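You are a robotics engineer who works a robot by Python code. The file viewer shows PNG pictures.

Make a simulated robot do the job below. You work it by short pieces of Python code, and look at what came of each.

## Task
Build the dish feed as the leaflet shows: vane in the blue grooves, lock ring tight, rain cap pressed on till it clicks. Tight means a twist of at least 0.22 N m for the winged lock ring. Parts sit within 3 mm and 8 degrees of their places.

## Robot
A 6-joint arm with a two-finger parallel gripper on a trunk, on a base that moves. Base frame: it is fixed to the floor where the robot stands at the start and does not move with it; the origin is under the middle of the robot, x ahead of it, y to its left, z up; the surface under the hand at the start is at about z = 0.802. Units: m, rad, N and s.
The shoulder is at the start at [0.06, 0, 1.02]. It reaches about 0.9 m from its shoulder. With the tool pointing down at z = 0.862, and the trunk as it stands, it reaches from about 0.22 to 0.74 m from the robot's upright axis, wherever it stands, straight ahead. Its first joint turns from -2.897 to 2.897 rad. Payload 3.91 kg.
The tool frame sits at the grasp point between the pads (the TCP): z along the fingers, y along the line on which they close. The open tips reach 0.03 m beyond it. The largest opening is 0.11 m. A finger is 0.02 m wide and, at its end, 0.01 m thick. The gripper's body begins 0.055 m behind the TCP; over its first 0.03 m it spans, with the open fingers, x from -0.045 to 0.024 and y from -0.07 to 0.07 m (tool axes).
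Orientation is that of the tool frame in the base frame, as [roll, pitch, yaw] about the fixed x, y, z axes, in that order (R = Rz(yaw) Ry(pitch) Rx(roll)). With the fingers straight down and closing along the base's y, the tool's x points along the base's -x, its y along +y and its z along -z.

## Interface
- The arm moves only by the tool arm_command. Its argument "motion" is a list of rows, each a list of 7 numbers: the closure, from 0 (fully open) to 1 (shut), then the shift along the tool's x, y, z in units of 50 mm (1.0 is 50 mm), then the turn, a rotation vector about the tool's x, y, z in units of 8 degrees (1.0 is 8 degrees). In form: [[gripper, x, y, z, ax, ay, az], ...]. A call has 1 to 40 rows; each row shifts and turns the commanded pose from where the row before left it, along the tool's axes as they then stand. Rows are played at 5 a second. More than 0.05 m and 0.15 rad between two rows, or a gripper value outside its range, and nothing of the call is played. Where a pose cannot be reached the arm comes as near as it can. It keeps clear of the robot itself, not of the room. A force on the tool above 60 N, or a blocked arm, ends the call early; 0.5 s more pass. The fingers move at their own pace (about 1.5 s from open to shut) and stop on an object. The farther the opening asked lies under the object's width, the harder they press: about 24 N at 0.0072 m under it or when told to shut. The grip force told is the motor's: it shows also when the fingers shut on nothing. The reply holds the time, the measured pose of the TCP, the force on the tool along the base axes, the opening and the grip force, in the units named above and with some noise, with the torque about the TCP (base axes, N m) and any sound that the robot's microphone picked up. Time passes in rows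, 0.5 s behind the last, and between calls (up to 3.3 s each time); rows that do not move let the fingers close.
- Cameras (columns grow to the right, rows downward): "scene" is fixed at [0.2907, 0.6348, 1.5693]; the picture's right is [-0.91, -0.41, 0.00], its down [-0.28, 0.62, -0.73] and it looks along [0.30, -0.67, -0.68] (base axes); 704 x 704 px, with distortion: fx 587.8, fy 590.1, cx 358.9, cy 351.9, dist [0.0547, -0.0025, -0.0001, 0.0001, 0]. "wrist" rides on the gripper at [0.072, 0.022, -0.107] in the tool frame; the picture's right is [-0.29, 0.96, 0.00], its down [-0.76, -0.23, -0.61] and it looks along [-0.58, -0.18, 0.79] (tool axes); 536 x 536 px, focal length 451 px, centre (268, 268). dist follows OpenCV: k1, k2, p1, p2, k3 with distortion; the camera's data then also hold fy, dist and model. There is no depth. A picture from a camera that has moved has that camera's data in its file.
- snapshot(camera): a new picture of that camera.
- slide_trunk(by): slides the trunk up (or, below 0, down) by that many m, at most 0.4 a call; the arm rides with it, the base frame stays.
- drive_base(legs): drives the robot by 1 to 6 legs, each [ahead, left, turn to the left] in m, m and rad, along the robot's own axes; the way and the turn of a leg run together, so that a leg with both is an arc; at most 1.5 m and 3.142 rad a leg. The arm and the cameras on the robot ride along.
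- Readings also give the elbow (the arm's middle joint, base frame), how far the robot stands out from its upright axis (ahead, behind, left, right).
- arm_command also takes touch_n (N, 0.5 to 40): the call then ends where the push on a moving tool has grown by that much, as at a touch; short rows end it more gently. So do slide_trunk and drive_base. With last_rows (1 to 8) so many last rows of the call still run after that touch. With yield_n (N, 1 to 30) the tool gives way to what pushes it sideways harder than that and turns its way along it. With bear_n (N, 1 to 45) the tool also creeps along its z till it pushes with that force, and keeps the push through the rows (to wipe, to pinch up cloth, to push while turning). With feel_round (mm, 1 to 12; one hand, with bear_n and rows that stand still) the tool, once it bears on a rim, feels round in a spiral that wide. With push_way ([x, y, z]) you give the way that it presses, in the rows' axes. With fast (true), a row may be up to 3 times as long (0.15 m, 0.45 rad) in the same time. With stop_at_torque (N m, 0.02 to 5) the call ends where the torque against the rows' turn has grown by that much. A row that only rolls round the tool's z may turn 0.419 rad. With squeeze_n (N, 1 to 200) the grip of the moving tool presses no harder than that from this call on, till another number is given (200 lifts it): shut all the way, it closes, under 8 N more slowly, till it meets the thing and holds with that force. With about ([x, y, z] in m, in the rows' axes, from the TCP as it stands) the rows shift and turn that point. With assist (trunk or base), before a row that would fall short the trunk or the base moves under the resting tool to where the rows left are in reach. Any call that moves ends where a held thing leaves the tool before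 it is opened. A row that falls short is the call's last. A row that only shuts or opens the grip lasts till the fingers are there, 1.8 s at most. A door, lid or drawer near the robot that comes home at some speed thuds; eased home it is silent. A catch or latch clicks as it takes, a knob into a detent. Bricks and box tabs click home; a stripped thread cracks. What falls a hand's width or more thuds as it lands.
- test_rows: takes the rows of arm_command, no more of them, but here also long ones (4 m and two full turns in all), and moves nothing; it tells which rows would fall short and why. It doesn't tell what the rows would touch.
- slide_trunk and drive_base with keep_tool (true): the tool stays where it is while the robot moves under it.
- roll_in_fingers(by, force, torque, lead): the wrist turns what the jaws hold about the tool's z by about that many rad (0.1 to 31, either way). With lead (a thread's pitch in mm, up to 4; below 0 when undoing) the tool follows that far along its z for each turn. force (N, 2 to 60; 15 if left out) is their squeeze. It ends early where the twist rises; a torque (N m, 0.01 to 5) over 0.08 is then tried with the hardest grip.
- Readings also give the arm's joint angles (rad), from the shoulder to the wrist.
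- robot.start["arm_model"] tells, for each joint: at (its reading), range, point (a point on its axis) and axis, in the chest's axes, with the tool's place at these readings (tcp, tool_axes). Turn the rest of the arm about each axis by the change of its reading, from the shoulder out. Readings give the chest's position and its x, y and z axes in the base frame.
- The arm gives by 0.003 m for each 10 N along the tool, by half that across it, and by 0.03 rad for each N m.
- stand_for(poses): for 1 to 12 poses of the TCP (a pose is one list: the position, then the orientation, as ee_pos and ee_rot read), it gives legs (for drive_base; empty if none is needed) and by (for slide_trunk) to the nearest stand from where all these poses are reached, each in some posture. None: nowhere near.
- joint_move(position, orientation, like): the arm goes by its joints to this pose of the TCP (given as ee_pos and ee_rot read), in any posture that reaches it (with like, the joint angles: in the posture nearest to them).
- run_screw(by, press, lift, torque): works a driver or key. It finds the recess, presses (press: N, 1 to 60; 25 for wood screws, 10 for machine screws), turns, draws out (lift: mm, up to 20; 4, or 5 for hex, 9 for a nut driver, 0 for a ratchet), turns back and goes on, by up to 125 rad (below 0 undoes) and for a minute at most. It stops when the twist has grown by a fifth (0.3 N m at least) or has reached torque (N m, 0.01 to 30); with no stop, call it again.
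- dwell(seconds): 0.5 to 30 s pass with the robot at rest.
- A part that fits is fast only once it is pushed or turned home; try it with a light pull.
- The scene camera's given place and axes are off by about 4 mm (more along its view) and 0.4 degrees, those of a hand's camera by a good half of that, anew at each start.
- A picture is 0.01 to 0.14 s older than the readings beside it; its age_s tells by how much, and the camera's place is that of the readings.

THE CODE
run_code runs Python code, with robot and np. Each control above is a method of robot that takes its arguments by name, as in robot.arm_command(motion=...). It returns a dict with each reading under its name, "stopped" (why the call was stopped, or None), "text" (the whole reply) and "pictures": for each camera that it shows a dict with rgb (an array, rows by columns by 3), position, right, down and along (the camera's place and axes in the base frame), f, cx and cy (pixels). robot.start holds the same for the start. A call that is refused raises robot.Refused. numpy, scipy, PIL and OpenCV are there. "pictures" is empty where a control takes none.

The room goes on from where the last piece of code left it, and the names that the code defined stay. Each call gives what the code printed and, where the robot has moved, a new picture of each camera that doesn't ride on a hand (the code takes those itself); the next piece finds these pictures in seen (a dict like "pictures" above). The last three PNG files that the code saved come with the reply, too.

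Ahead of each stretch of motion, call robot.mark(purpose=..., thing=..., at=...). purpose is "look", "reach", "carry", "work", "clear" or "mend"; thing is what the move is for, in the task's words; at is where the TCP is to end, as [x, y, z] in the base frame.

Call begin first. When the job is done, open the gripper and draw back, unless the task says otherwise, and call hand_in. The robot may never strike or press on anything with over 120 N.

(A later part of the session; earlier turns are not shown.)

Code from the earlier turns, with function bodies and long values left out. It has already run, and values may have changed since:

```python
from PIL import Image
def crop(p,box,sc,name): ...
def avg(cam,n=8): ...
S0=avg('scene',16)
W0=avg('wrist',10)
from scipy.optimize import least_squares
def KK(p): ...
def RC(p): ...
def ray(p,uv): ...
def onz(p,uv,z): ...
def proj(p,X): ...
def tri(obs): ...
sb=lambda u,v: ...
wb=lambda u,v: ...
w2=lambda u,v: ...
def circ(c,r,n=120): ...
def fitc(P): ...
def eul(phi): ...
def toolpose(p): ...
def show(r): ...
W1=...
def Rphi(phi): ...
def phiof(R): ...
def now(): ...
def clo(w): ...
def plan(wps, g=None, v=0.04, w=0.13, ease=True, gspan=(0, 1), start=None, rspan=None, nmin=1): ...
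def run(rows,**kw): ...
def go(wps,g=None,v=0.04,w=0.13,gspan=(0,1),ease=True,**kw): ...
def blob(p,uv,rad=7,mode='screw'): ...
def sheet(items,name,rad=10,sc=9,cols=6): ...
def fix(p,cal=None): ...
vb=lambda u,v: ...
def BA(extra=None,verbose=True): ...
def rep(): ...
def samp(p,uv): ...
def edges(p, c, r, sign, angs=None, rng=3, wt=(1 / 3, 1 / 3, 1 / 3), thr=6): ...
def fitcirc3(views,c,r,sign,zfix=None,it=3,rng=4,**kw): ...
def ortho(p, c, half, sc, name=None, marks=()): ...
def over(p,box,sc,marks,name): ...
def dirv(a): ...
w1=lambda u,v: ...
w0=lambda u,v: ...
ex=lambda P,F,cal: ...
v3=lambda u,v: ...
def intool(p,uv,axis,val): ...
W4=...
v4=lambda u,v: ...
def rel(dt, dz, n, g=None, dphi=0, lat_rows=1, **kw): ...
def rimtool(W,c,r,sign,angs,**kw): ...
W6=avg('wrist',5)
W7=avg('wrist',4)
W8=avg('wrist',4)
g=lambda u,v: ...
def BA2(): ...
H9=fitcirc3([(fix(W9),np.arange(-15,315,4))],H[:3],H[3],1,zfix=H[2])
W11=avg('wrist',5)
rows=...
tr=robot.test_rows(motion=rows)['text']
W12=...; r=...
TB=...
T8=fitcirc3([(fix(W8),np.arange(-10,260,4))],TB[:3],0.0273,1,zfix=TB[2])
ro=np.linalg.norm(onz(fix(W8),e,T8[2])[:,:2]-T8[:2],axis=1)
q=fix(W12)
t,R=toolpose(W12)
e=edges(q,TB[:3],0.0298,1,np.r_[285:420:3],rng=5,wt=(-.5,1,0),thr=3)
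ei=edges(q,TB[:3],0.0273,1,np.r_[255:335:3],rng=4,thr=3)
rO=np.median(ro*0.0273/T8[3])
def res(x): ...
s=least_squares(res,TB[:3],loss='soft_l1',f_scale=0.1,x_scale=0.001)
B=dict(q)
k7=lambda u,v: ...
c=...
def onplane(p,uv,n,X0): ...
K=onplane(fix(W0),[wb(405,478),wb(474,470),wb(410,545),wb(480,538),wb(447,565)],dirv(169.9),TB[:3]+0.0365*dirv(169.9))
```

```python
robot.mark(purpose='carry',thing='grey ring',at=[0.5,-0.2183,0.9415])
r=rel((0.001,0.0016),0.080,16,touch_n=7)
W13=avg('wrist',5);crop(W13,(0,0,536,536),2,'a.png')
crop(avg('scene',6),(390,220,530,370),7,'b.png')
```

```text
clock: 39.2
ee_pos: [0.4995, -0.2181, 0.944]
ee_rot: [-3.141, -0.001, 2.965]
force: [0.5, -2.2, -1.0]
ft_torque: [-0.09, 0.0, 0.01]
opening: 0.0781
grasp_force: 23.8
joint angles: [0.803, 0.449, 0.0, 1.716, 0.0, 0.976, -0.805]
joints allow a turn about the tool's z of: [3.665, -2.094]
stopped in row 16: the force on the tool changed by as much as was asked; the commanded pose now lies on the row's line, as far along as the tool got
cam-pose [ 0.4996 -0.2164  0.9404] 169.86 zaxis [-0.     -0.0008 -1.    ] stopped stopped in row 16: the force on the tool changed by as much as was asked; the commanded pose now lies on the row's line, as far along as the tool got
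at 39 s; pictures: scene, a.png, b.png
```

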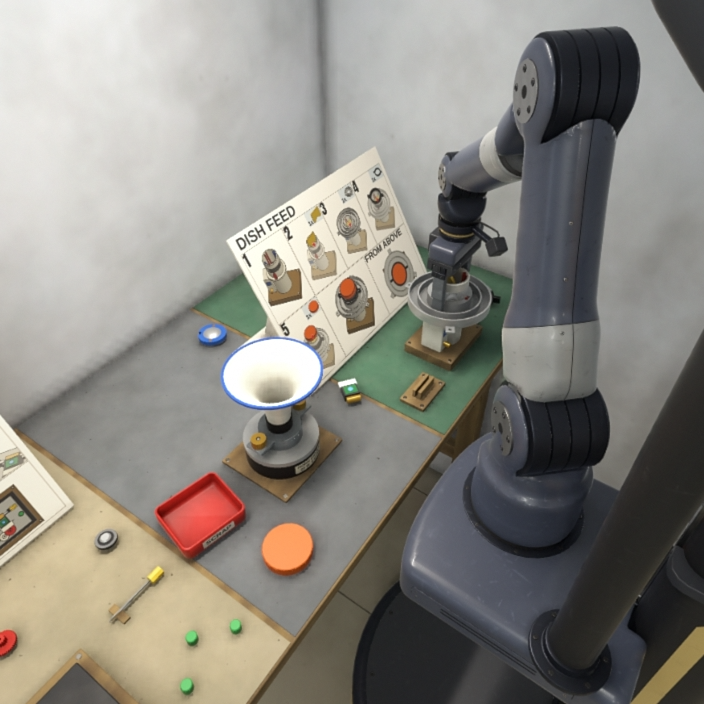

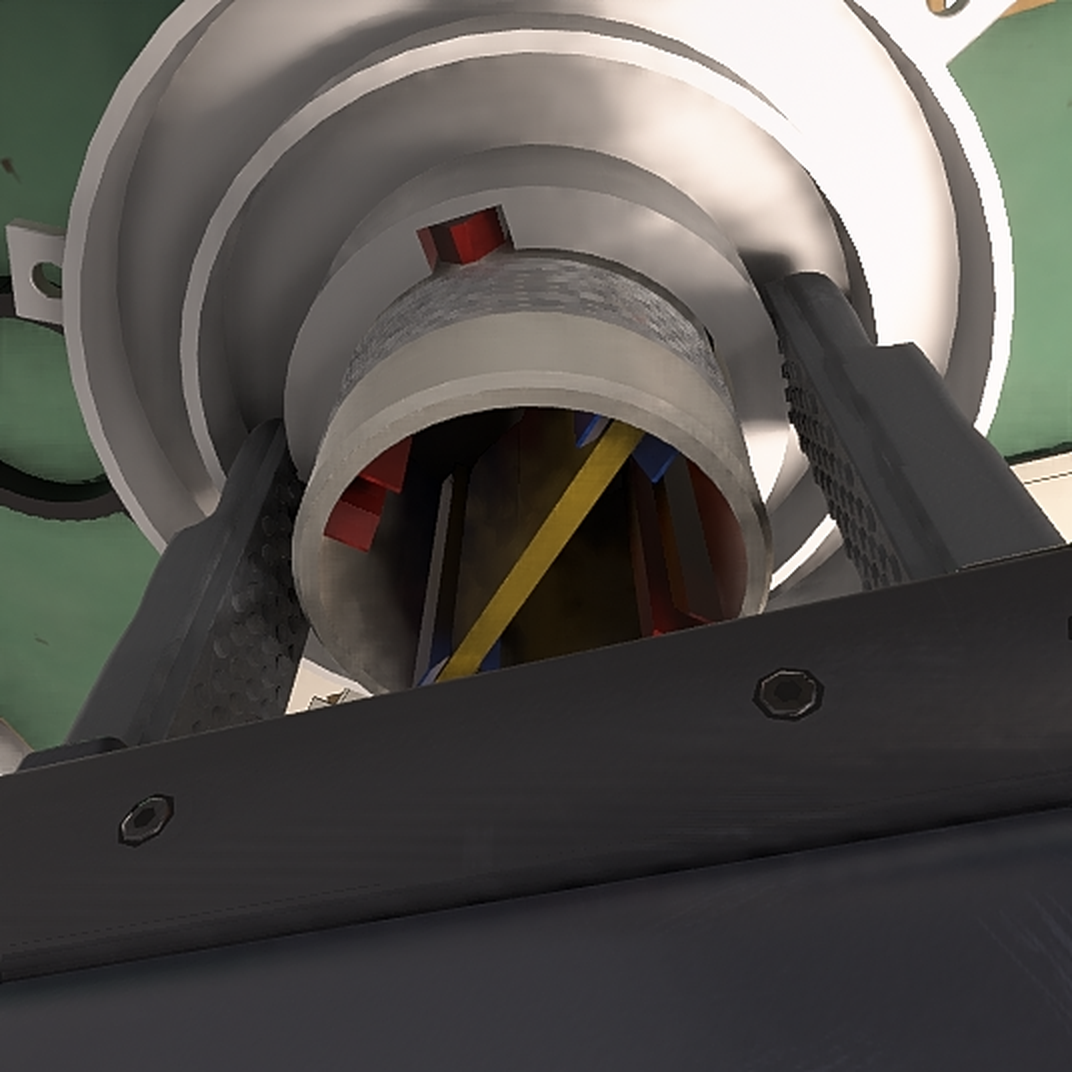

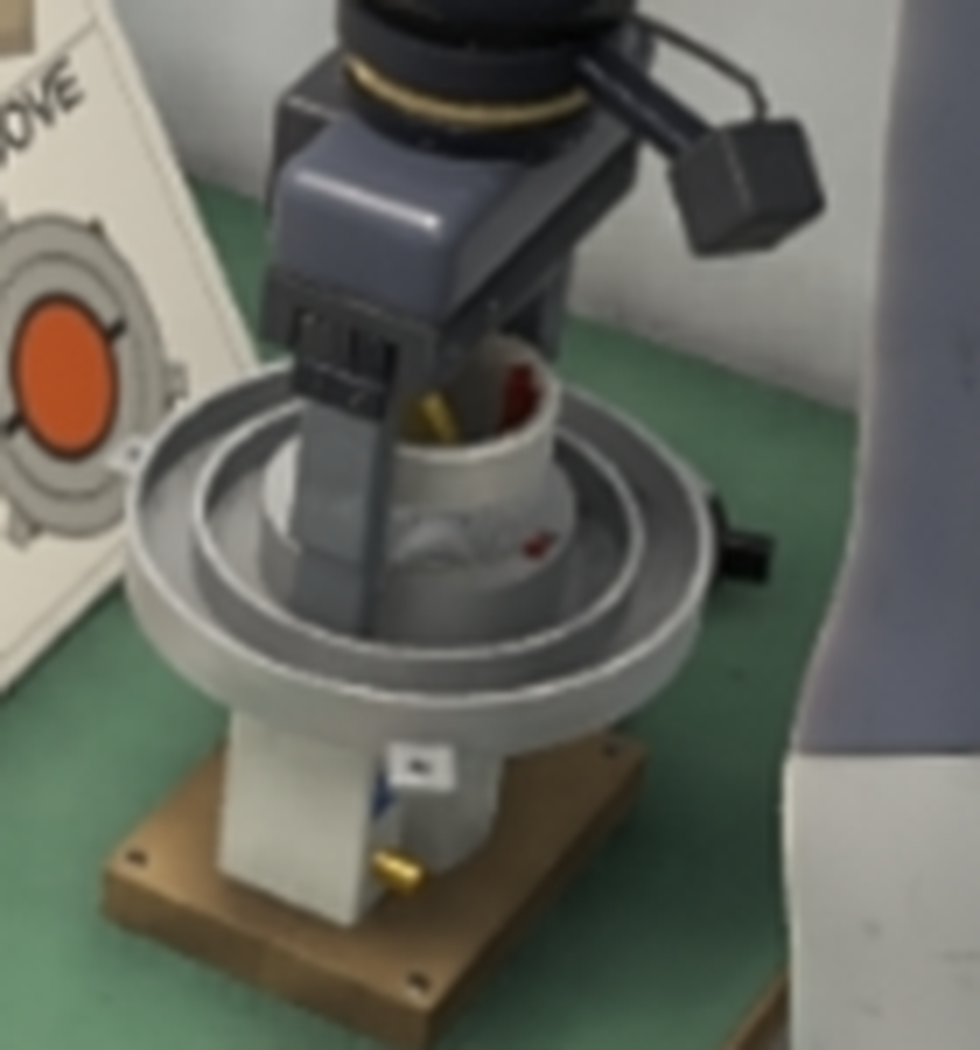

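```python
ims=[ortho(fix(p),[0.468,-0.362,0.815],0.065,4) for p in (W0,W4,W6,S0)]
Image.fromarray(np.vstack([np.hstack(ims[:2]),np.hstack(ims[2:])])).save('a.png')
B=(255*(W0['rgb']/255)**0.5).astype(np.uint8);crop(B,(80,155,175,255),10,'b.png')
B=(255*(W7['rgb']/255)**0.5).astype(np.uint8);crop(B,(105,235,200,335),10,'c.png')
print(rimtool(W13,TB[:3],0.0273,1,np.arange(100,190,4),rng=7))
```

```text
fit [ 0.4987 -0.2169  0.9616  0.0269] n [23] mad mm 0.021
[-0.0003 -0.001  -0.0199]
at 39 s; pictures: a.png, b.png, c.png
```

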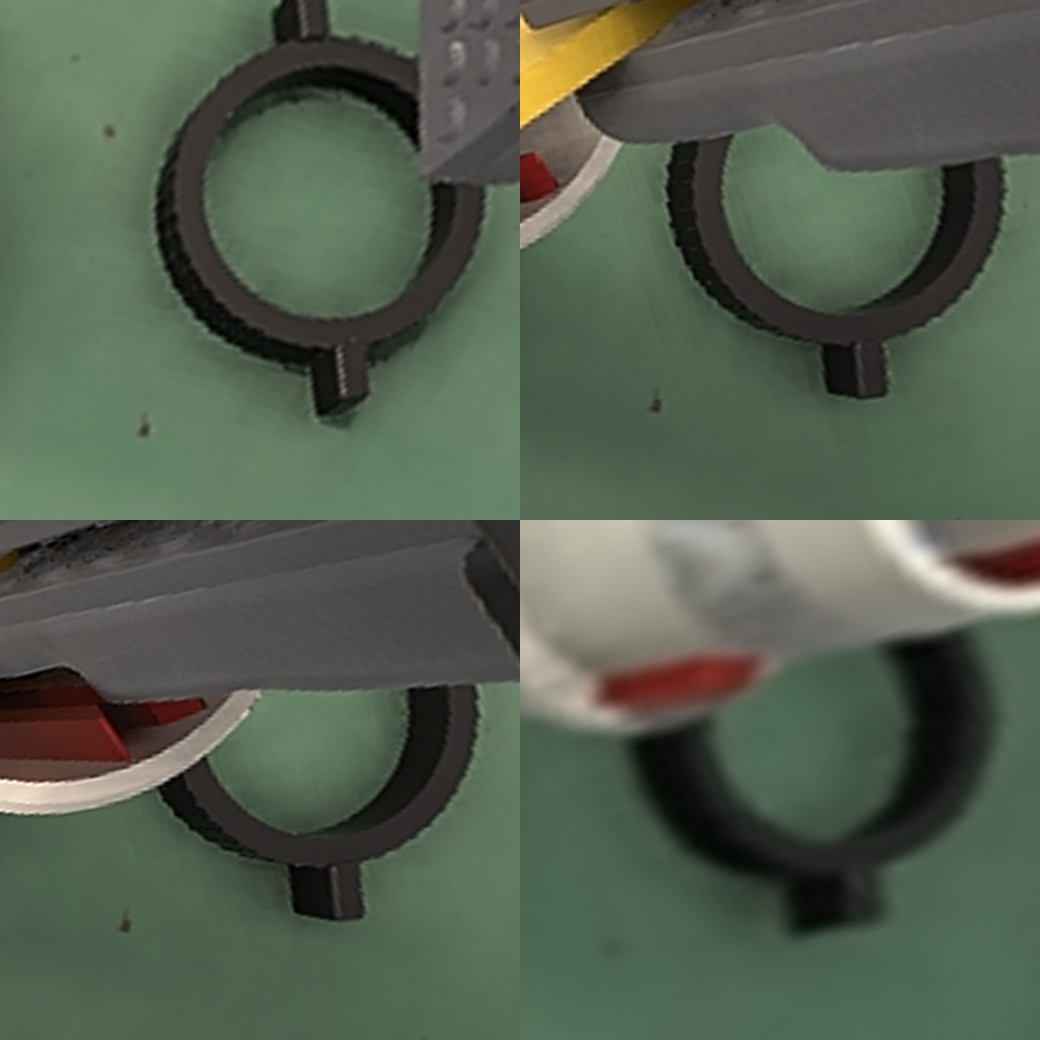

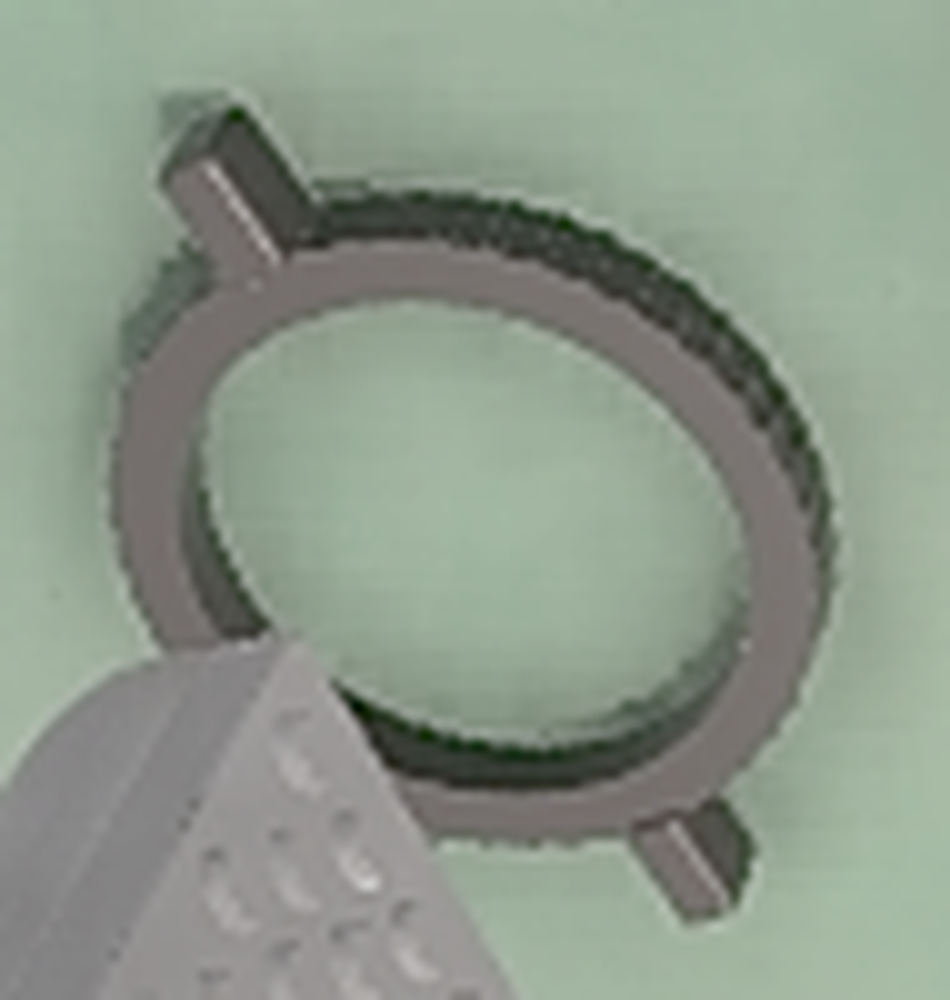

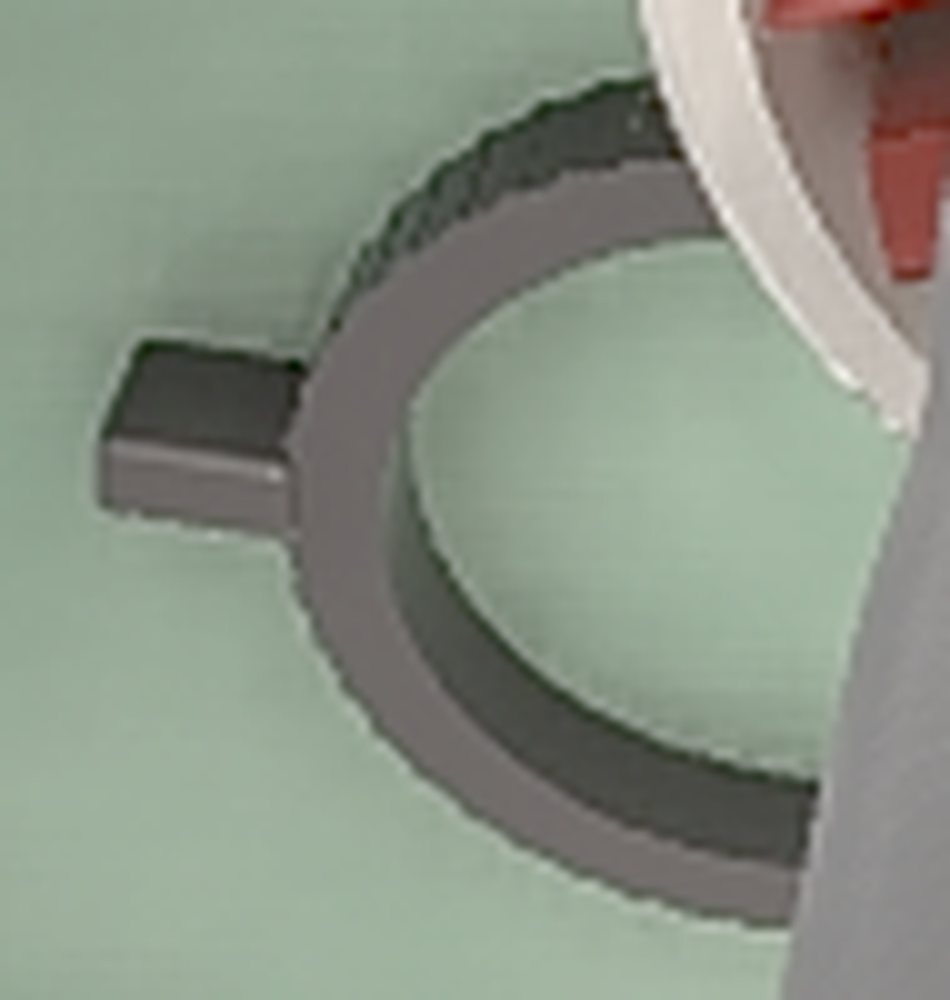

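```python
robot.mark(purpose='work',thing='grey ring',at=[0.5,-0.218,0.941])
r=run([[1,0,-0.0005/0.05,0.002/0.05,0,0,0],[1,0,0,0,0,0,0],[1,0,0,0,0,0,0]])
robot.mark(purpose='clear',thing='grey ring',at=[0.5,-0.218,1.005])
g_=clo(0.086)
r=run([[g_,0,0,0,0,0,0],[g_,0,0,0,0,0,0]]+[[g_,0,0,-d/0.05,0,0,0] for d in(0.008,0.016,0.022,0.02)])
robot.mark(purpose='reach',thing='lock ring',at=[0.4855,-0.380,0.835])
r=go([(0.497,-0.25,1.025,170),(0.489,-0.345,1.01,170),(0.4855,-0.380,0.95,170),(0.4855,-0.380,0.885,170)],clo(0.094),v=0.035)
W14=avg('wrist',5);over(fix(W14),(0,0,536,536),2,[circ([0.4855,-0.380,0.816],0.0385)],'a.png')
S14=avg('scene',6);crop(S14,(390,200,540,370),6,'b.png')
```

```text
clock: 39.8
ee_pos: [0.4996, -0.2181, 0.944]
ee_rot: [-3.141, -0.001, 2.965]
force: [0.2, 1.2, 3.6]
mean force: [-0.65, -0.12, 3.68]
ft_torque: [-0.11, 0.08, 0.0]
opening: 0.0781
grasp_force: 23.8
joint angles: [0.803, 0.45, 0.0, 1.714, 0.0, 0.976, -0.805]
joints allow a turn about the tool's z of: [3.665, -2.094]
cam-pose [ 0.4996 -0.2165  0.9404] 169.83 zaxis [-0.0002 -0.0002 -1.    ] stopped None
clock: 42.3
ee_pos: [0.5, -0.2167, 1.0066]
ee_rot: [3.14, -0.003, 2.965]
force: [0.5, 0.2, 0.1]
ft_torque: [0.0, 0.02, 0.04]
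opening: 0.0864
grasp_force: 0.0
joint angles: [0.799, 0.351, 0.0, 1.625, 0.0, 1.168, -0.803]
joints allow a turn about the tool's z of: [3.665, -2.094]
cam-pose [ 0.5006 -0.2161  1.0044] 169.86 zaxis [-0.0027  0.0032 -1.    ] stopped None
clock: 44.7
ee_pos: [0.4839, -0.383, 0.8852]
ee_rot: [3.138, 0.001, 2.965]
force: [0.3, 0.0, 0.4]
ft_torque: [-0.01, 0.0, 0.03]
opening: 0.0925
grasp_force: 0.0
joint angles: [1.002, 0.85, 0.0, 1.234, 0.003, 1.058, -1.005]
joints allow a turn about the tool's z of: [4.014, -1.92]
cam-pose [ 0.4839 -0.3832  0.8836] 169.9 zaxis [ 0.0024  0.0028 -1.    ] stopped None
at 45 s; pictures: scene, a.png, b.png
```

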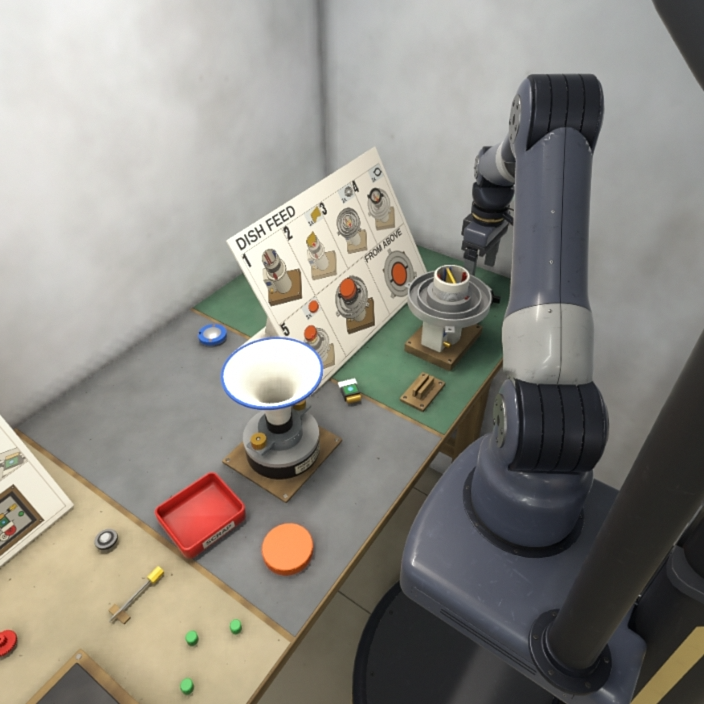

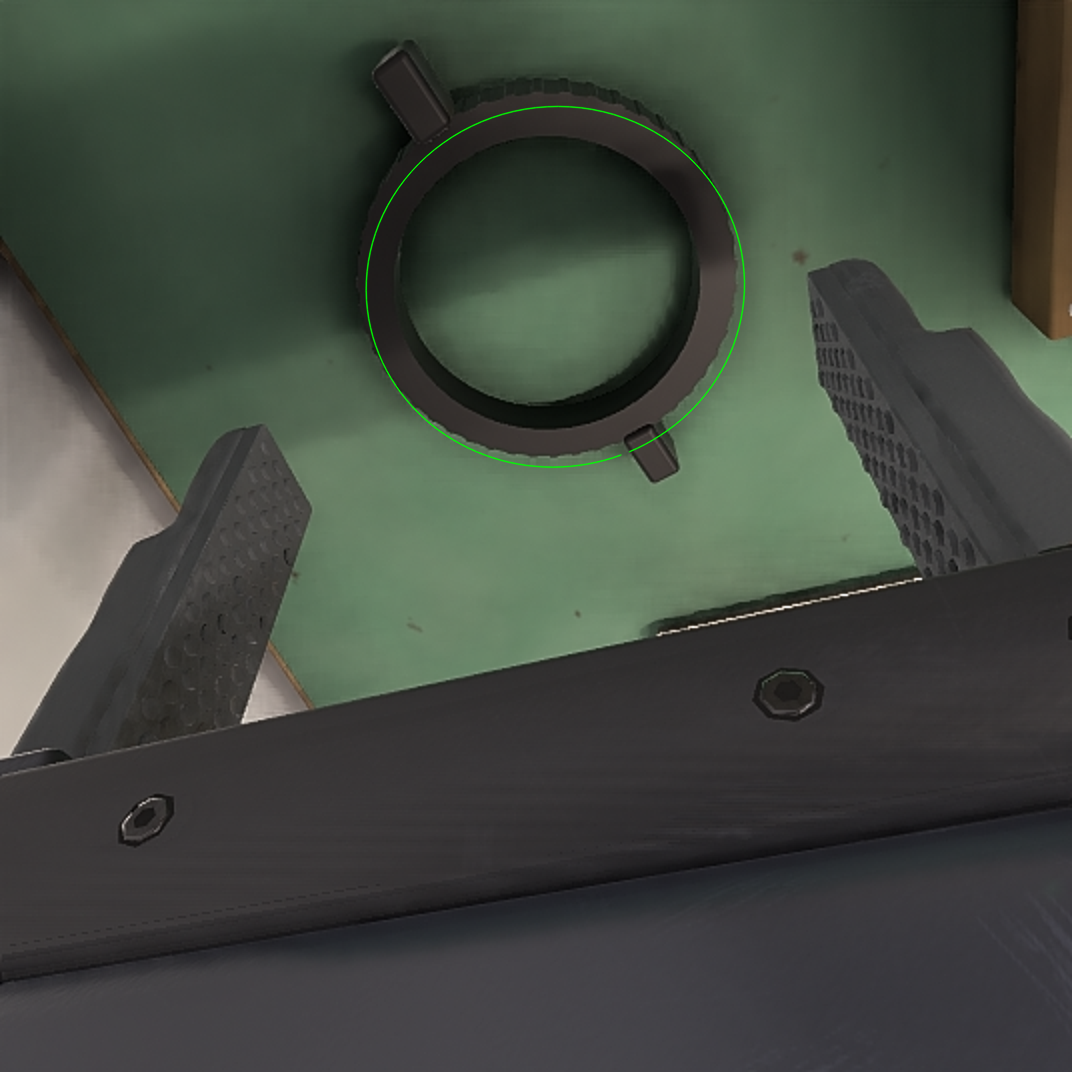

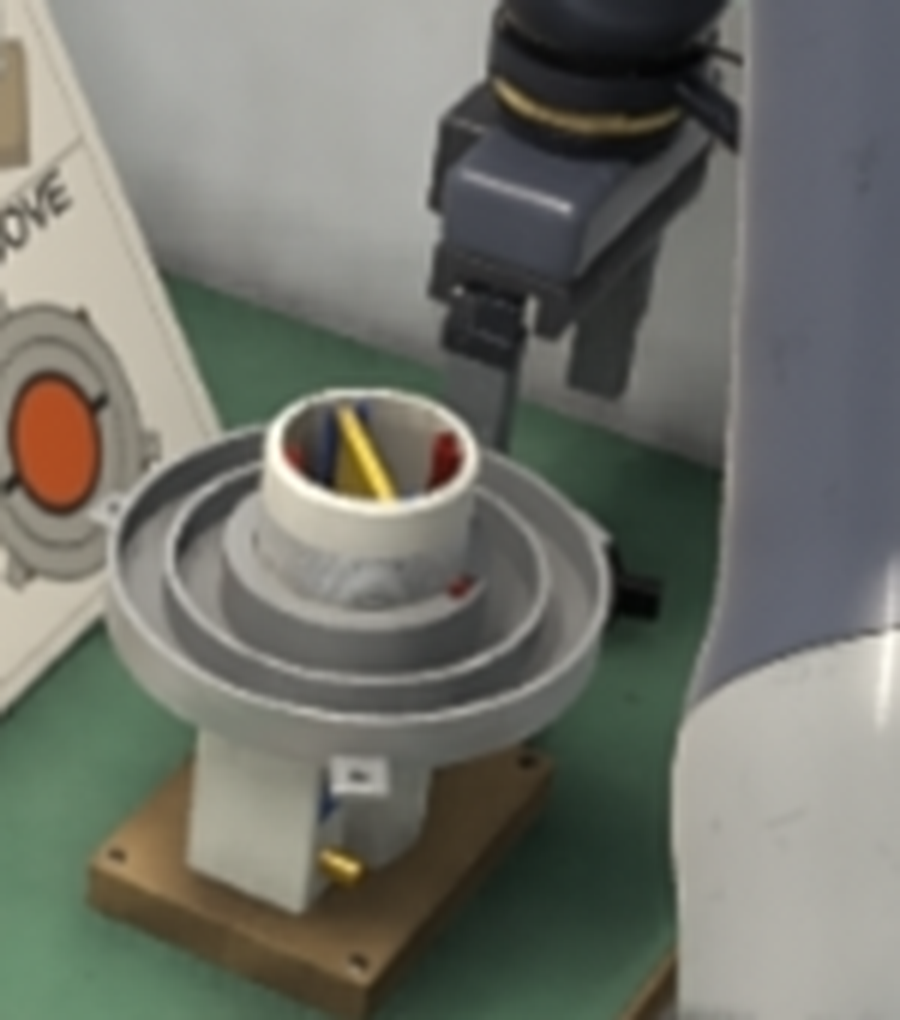

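```python
def gam(p,gm=0.5):
    q=dict(p);q['rgb']=(255*(p['rgb']/255)**gm).astype(np.uint8);return q
wt=(1,-1,0)
LR=fitcirc3([(gam(fix(W14)),None),(gam(fix(W0)),np.arange(-20,260,4)),(gam(fix(W4)),np.arange(80,270,4)),(gam(fix(W7)),np.arange(110,270,4))],[0.4845,-0.381,0.816],0.0315,1,wt=wt,thr=1.5,rng=6)
L14=fitcirc3([(gam(fix(W14)),None)],LR[:3],LR[3],1,zfix=LR[2],wt=wt,thr=1.5)
Lb=fitcirc3([(gam(fix(W14)),np.arange(-70,40,3))],[LR[0],LR[1],0.802],LR[3],-1,zfix=0.802,thr=1.5)
t,R=toolpose(W14);print(R.T@(L14[:3]-t))
over(gam(fix(W14)),(160,10,390,250),4.5,[circ(L14[:3],L14[3]),circ(L14[:3],0.039),circ(L14[:3]-[0,0,0.014],L14[3])],'a.png')
```

```text
fit [ 0.4849 -0.3809  0.8112  0.0313] n [77, 69, 48, 40] mad mm 0.449
fit [ 0.4841 -0.3812  0.8112  0.0316] n [90] mad mm 0.08
fit [ 0.4839 -0.3812  0.802   0.0313] n [33] mad mm 0.076
[0.0003 0.0017 0.0724]
at 45 s; pictures: a.png
```

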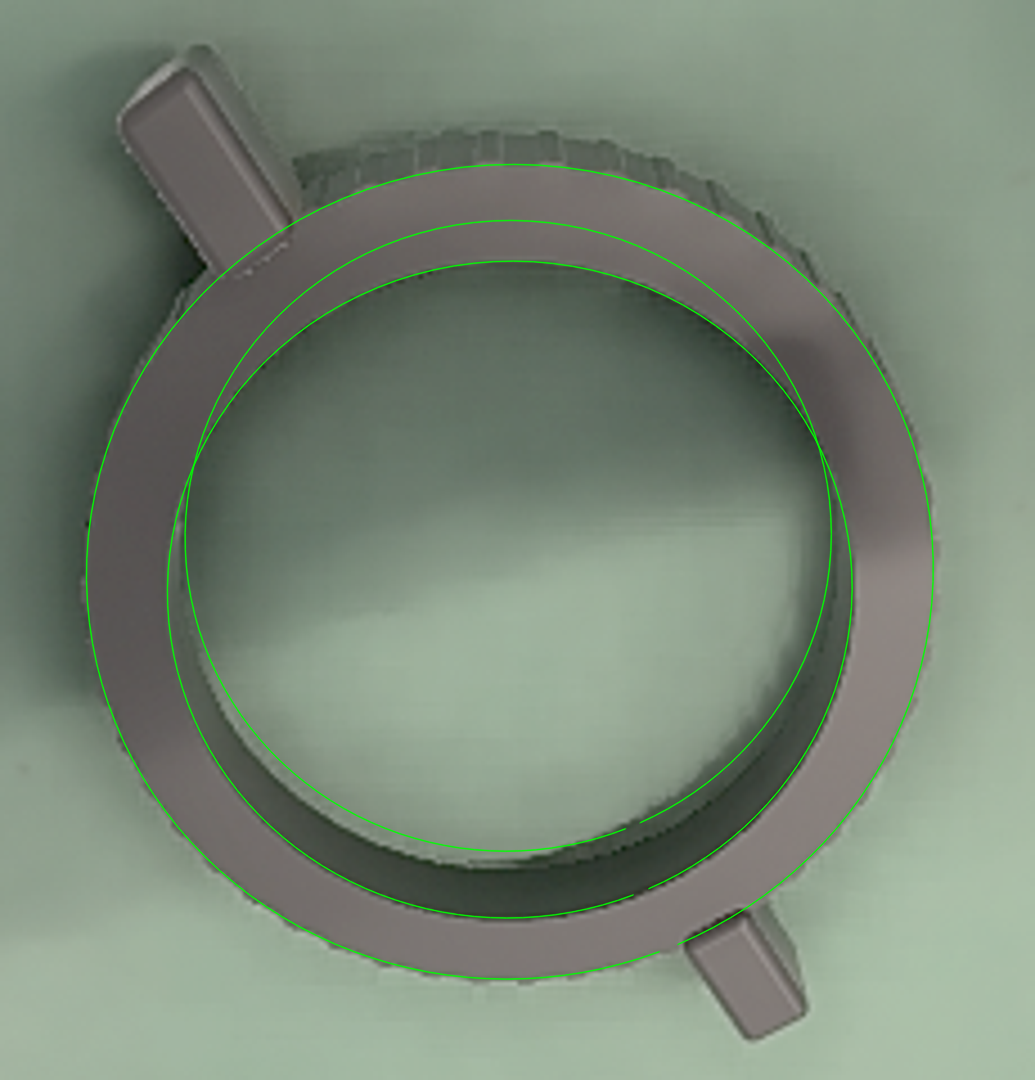

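```python
r=rel((0.0002,0.0018),0.0508,10,touch_n=3)
W15=avg('wrist',5)
c=rimtool(gam(W15),L14[:3],0.0315,1,None,wt=wt,thr=1.5,rng=6);print(c)
crop(gam(W15,.7),(0,0,536,536),2,'a.png')
```

```text
clock: 47.0
ee_pos: [0.4848, -0.3797, 0.8344]
ee_rot: [3.138, 0.001, 2.965]
force: [0.6, 0.0, -0.1]
ft_torque: [-0.03, -0.01, 0.0]
opening: 0.0925
grasp_force: 0.1
joint angles: [0.998, 0.932, 0.0, 1.26, 0.003, 0.951, -1.002]
joints allow a turn about the tool's z of: [4.014, -1.92]
cam-pose [ 0.4851 -0.3806  0.835 ] 169.95 zaxis [ 0.0013  0.0026 -1.    ] stopped None
fit [ 0.4851 -0.3812  0.8112  0.0321] n [90] mad mm 0.089
[ 0.0012 -0.0002  0.0213]
at 47 s; pictures: scene, a.png
```

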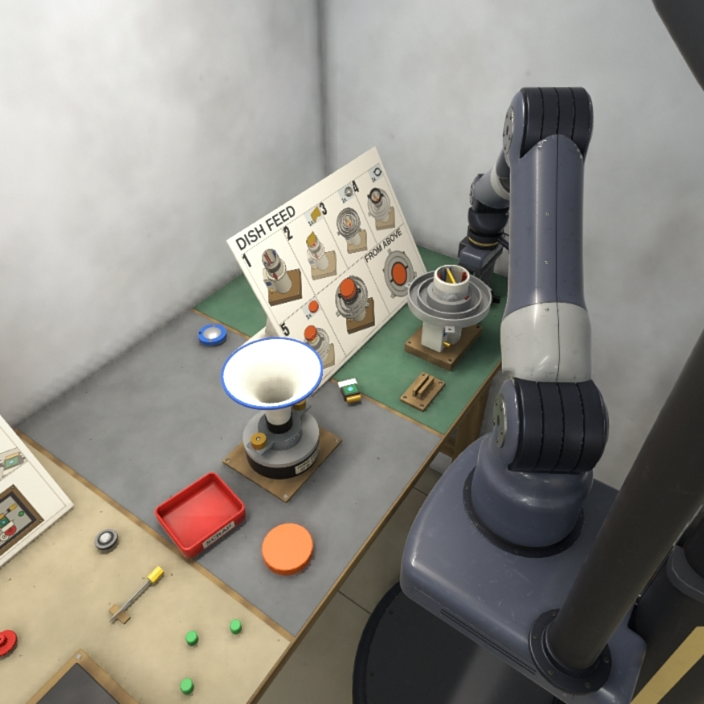

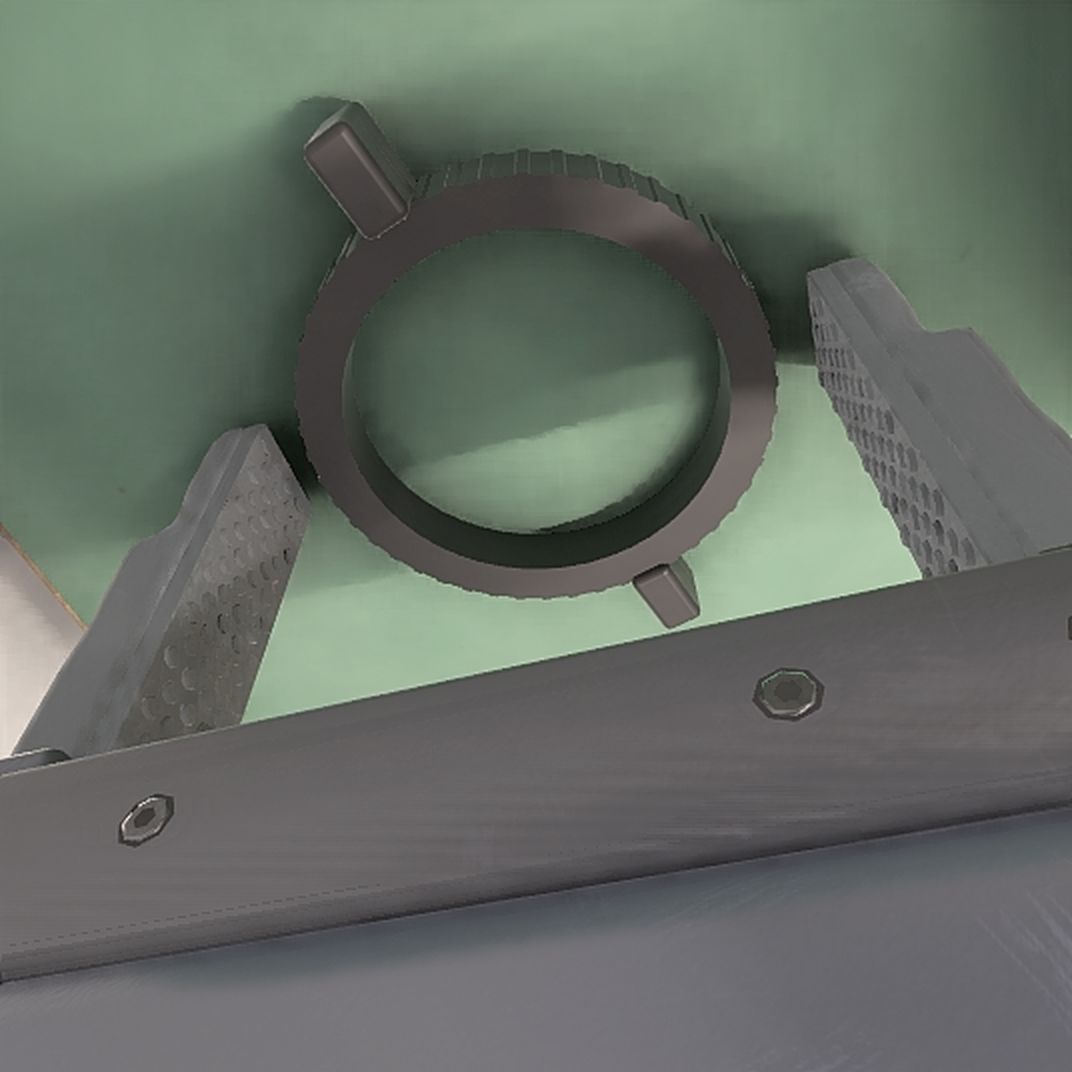

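```python
r=run([[clo(0.084),0.001/0.05,-0.0002/0.05,0,0,0,0],[1,0,0,0,0,0,0],[1,0,0,0,0,0,0]])
W16=avg('wrist',4)
c16=rimtool(gam(W16),L14[:3],0.0315,1,None,wt=wt,thr=1.5,rng=6);print(c16)
rows,T=plan([(0.4845,-0.3806,0.89,170),(0.487,-0.365,0.97,197),(0.494,-0.29,1.024,247),(0.5,-0.2182,1.008,287)],w=0.14,v=0.035)
tr=robot.test_rows(motion=rows)['text'];print(len(rows),tr)
if 'every row' in tr and 0.072<r['opening']<0.081:
    robot.mark(purpose='carry',thing='lock ring',at=[0.5,-0.2182,1.008])
    r=run(rows)
    W17=avg('wrist',5)
    over(gam(fix(W17),.7),(0,0,536,536),2,[circ(TB[:3],0.0273)],'a.png')
    crop(avg('scene',6),(390,190,530,340),7,'b.png')
```

```text
clock: 47.9
ee_pos: [0.4844, -0.381, 0.8348]
ee_rot: [-3.138, 0.007, 2.966]
force: [-0.2, -0.1, 1.4]
mean force: [0.03, 0.02, 0.98]
ft_torque: [-0.06, 0.0, -0.01]
opening: 0.0765
grasp_force: 23.5
joint angles: [1.0, 0.929, 0.0, 1.267, 0.005, 0.941, -1.005]
joints allow a turn about the tool's z of: [4.014, -1.92]
cam-pose [ 0.4838 -0.3802  0.8355] 169.97 zaxis [ 0.0059 -0.0027 -1.    ] stopped None
fit [ 0.4853 -0.3812  0.8112  0.0321] n [90] mad mm 0.09
[-0.     -0.0003  0.0217]
19 every row is in reach
clock: 52.2
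ee_pos: [0.5003, -0.2177, 1.009]
ee_rot: [3.135, -0.004, -1.275]
force: [0.4, -0.1, -0.5]
ft_torque: [0.0, -0.03, 0.02]
opening: 0.0765
grasp_force: 24.3
joint angles: [0.798, 0.346, 0.0, 1.625, -0.005, 1.169, -2.84]
joints allow a turn about the tool's z of: [5.76, -0.175]
cam-pose [ 0.5011 -0.2176  1.0073] 286.99 zaxis [-0.0034 -0.0052 -1.    ] stopped None
at 52 s; pictures: scene, a.png, b.png
```

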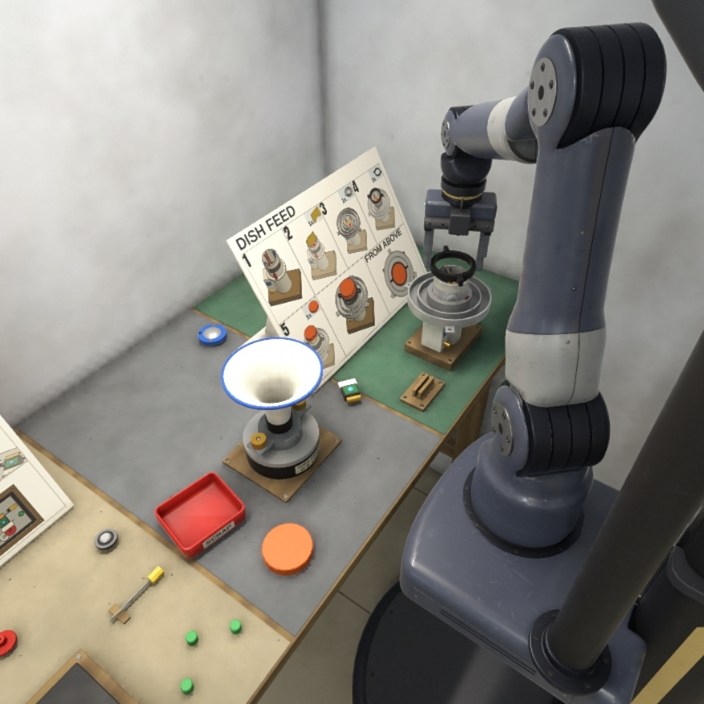

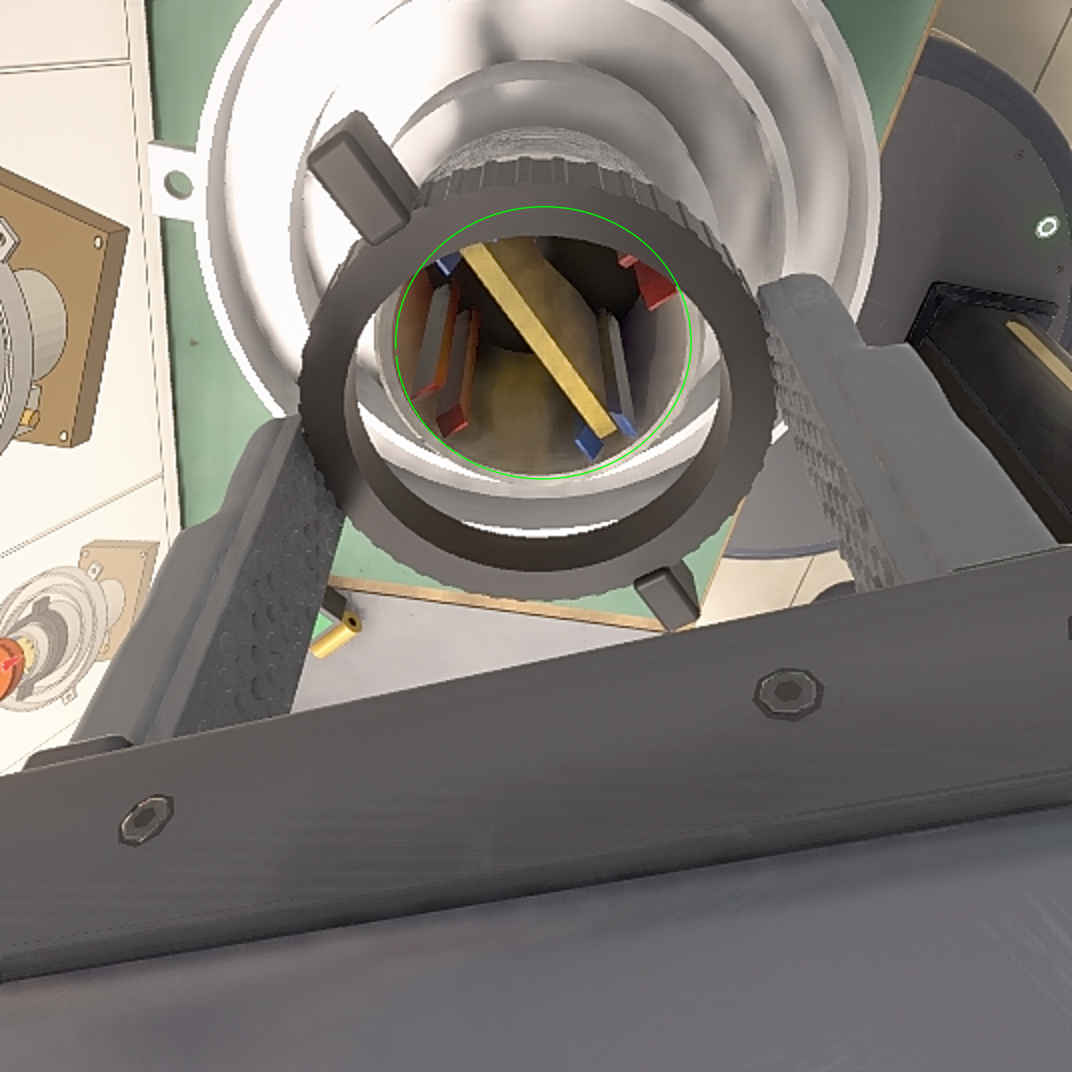

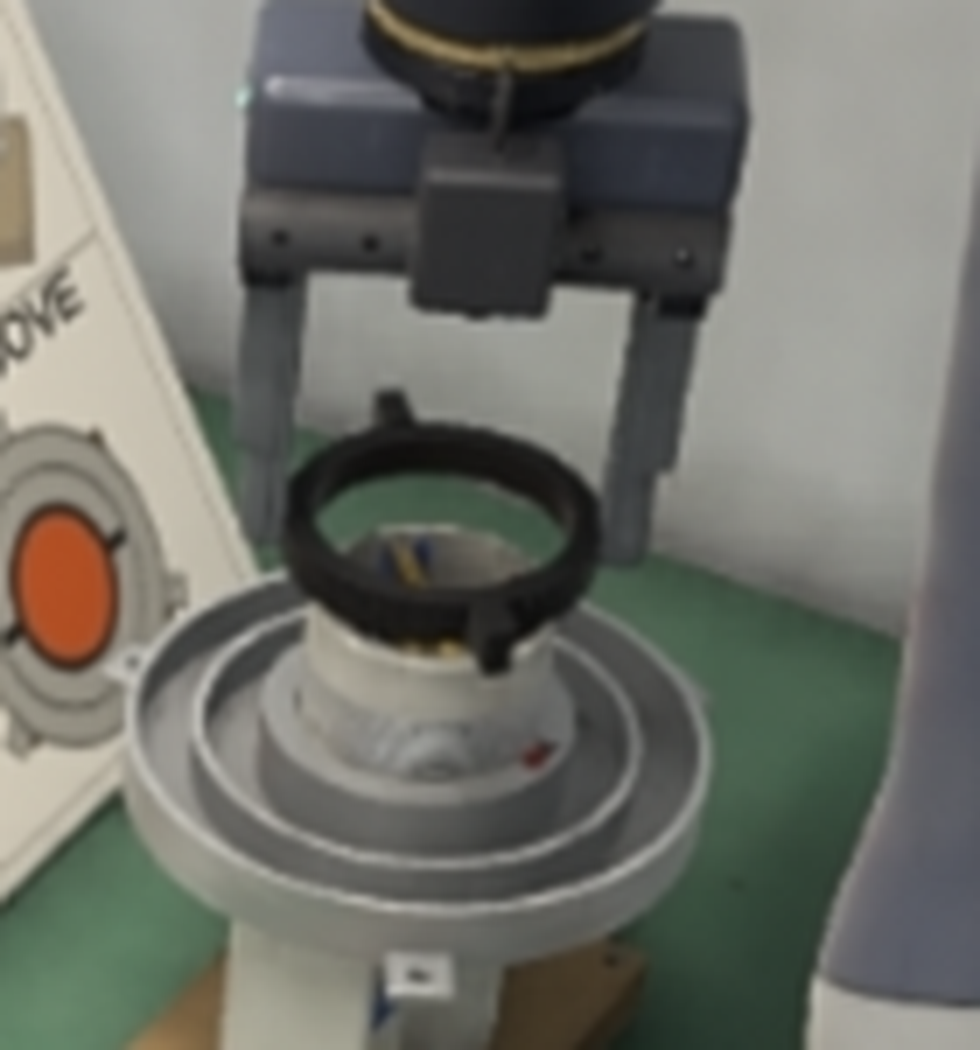

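```python
q=gam(fix(W17),.7);t,R=toolpose(W17)
ortho(q,TB[:3],0.04,13,'a.png',[circ(TB[:3],0.0273),circ(TB[:3],0.0305)])
c17=rimtool(W17,t+R@np.array([0,-0.0003,0.0217]),0.0315,-1,np.arange(190,350,3),rng=3);print(c17)
e=edges(q,TB[:3],0.0273,1,np.r_[0:220:3],rng=4,thr=2)
def res(x): return np.r_[np.linalg.norm(onz(q,e,x[2])[:,:2]-x[:2],axis=1)-0.0273,(x[2]-TB[2])*0.1]*1000
s=least_squares(res,TB[:3],loss='cauchy',f_scale=0.1,x_scale=0.001);print(s.x,np.median(np.abs(s.fun)),len(e),R.T@(s.x-t),R.T@(TB[:3]-t))
over(q,(170,100,370,270),5.5,[circ(s.x,0.0273)],'b.png')
```

```text
fit [ 0.5013 -0.2172  0.9856  0.0318] n [32] mad mm 0.059
[ 0.0002 -0.0002  0.0206]
[ 0.5009 -0.2188  0.9611] 0.06011529914146281 69 [0.0009 0.0003 0.0462] [0.0002 0.0009 0.0457]
at 52 s; pictures: a.png, b.png
```

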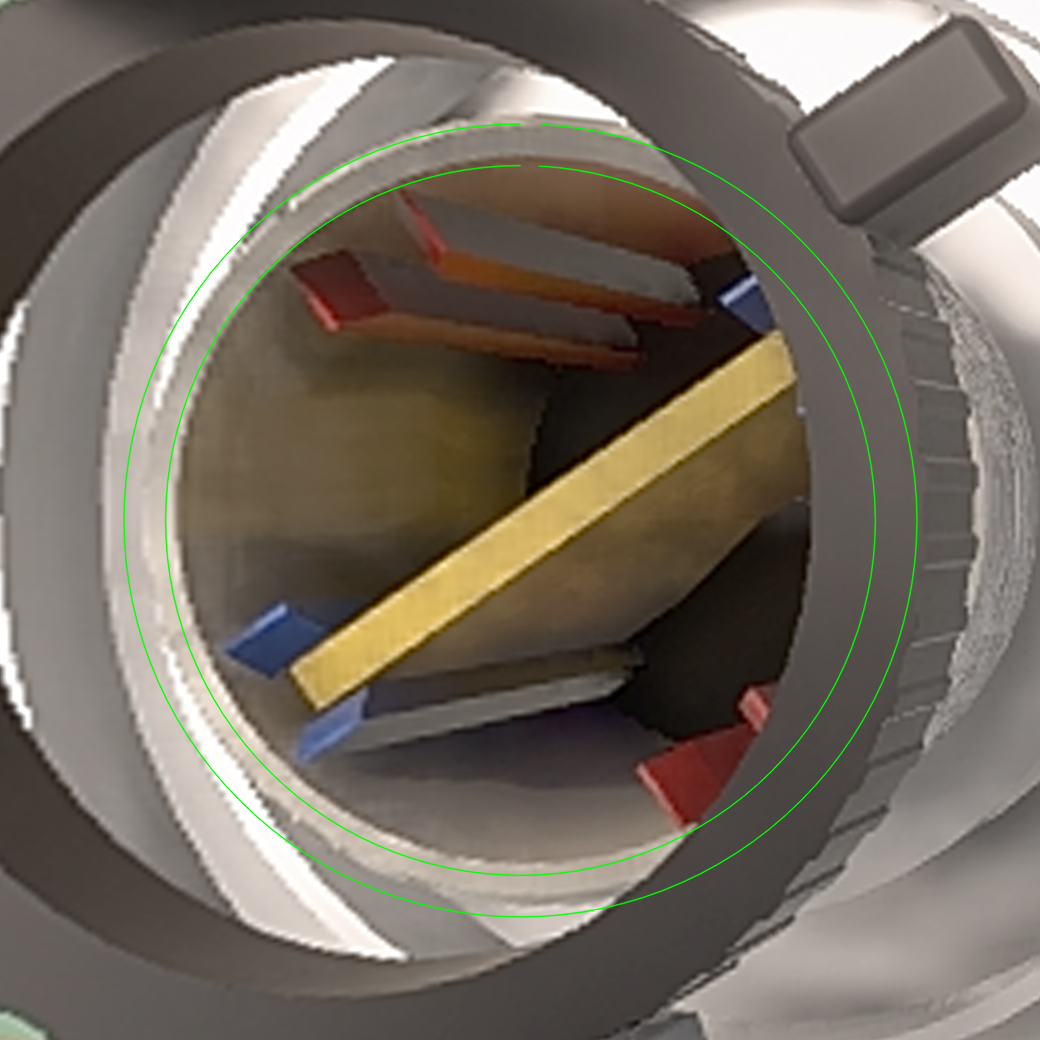

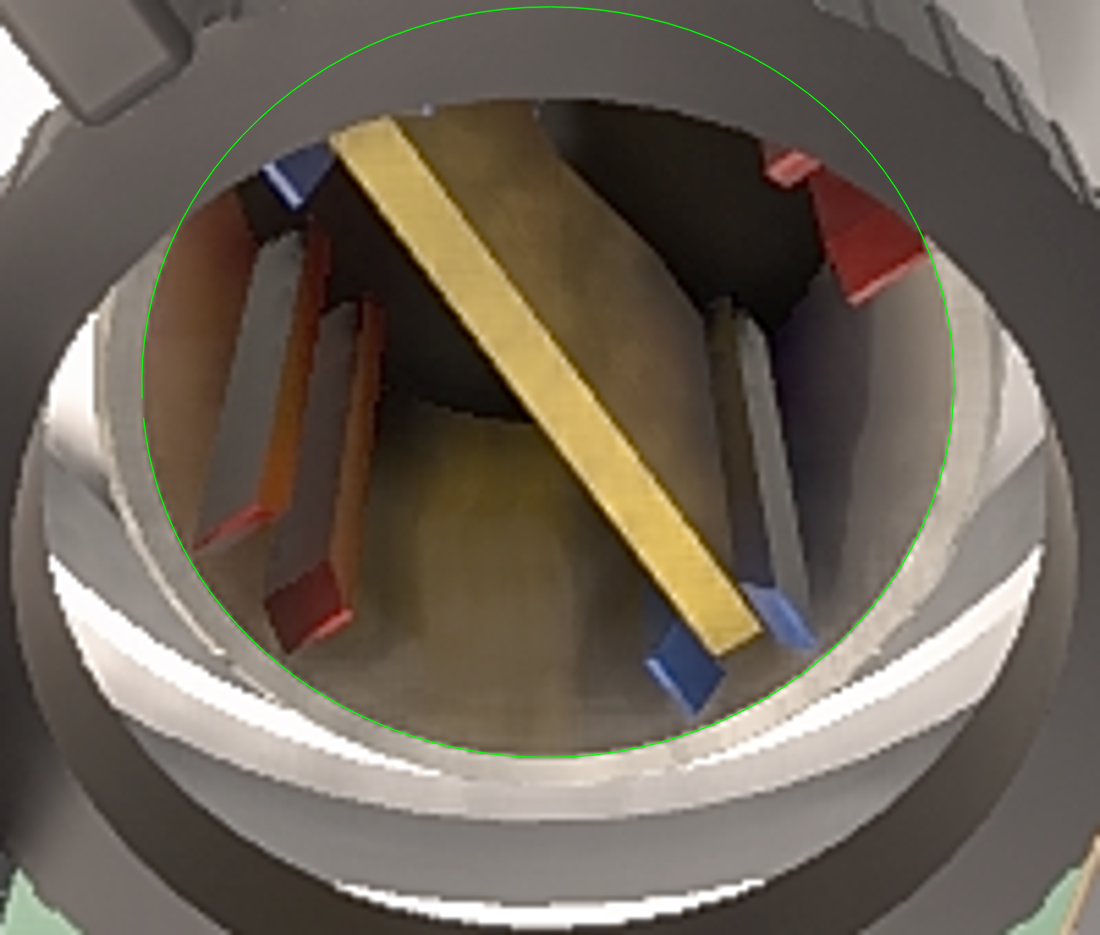

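```python
robot.mark(purpose='carry',thing='lock ring',at=[0.5005,-0.2183,0.96])
r=rel((0.0008,0.0006),0.052,13,touch_n=4)
W18=avg('wrist',5);crop(gam(W18,.7),(0,0,536,536),2,'a.png')
print(rimtool(W18,TB[:3],0.0273,1,np.arange(200,350,4),rng=7))
crop(avg('scene',6),(390,210,530,360),7,'b.png')
```

```text
clock: 55.1
ee_pos: [0.4998, -0.2172, 0.9669]
ee_rot: [3.137, -0.004, -1.277]
force: [-1.6, 0.8, 1.9]
ft_torque: [-0.01, -0.04, 0.01]
opening: 0.0765
grasp_force: 23.5
joint angles: [0.801, 0.41, 0.0, 1.684, -0.005, 1.045, -2.841]
joints allow a turn about the tool's z of: [5.76, -0.175]
stopped in row 12: the force on the tool changed by as much as was asked; the commanded pose now lies on the row's line, as far along as the tool got
cam-pose [ 0.501  -0.2176  0.9648] 286.8 zaxis [-0.0013 -0.0032 -1.    ] stopped stopped in row 12: the force on the tool changed by as much as was asked; the commanded pose now lies on the row's line, as far along as the tool got
fit [ 0.5011 -0.2182  0.9616  0.0271] n [38] mad mm 0.027
[-0.0001 -0.0002  0.0041]
at 55 s; pictures: scene, a.png, b.png
```

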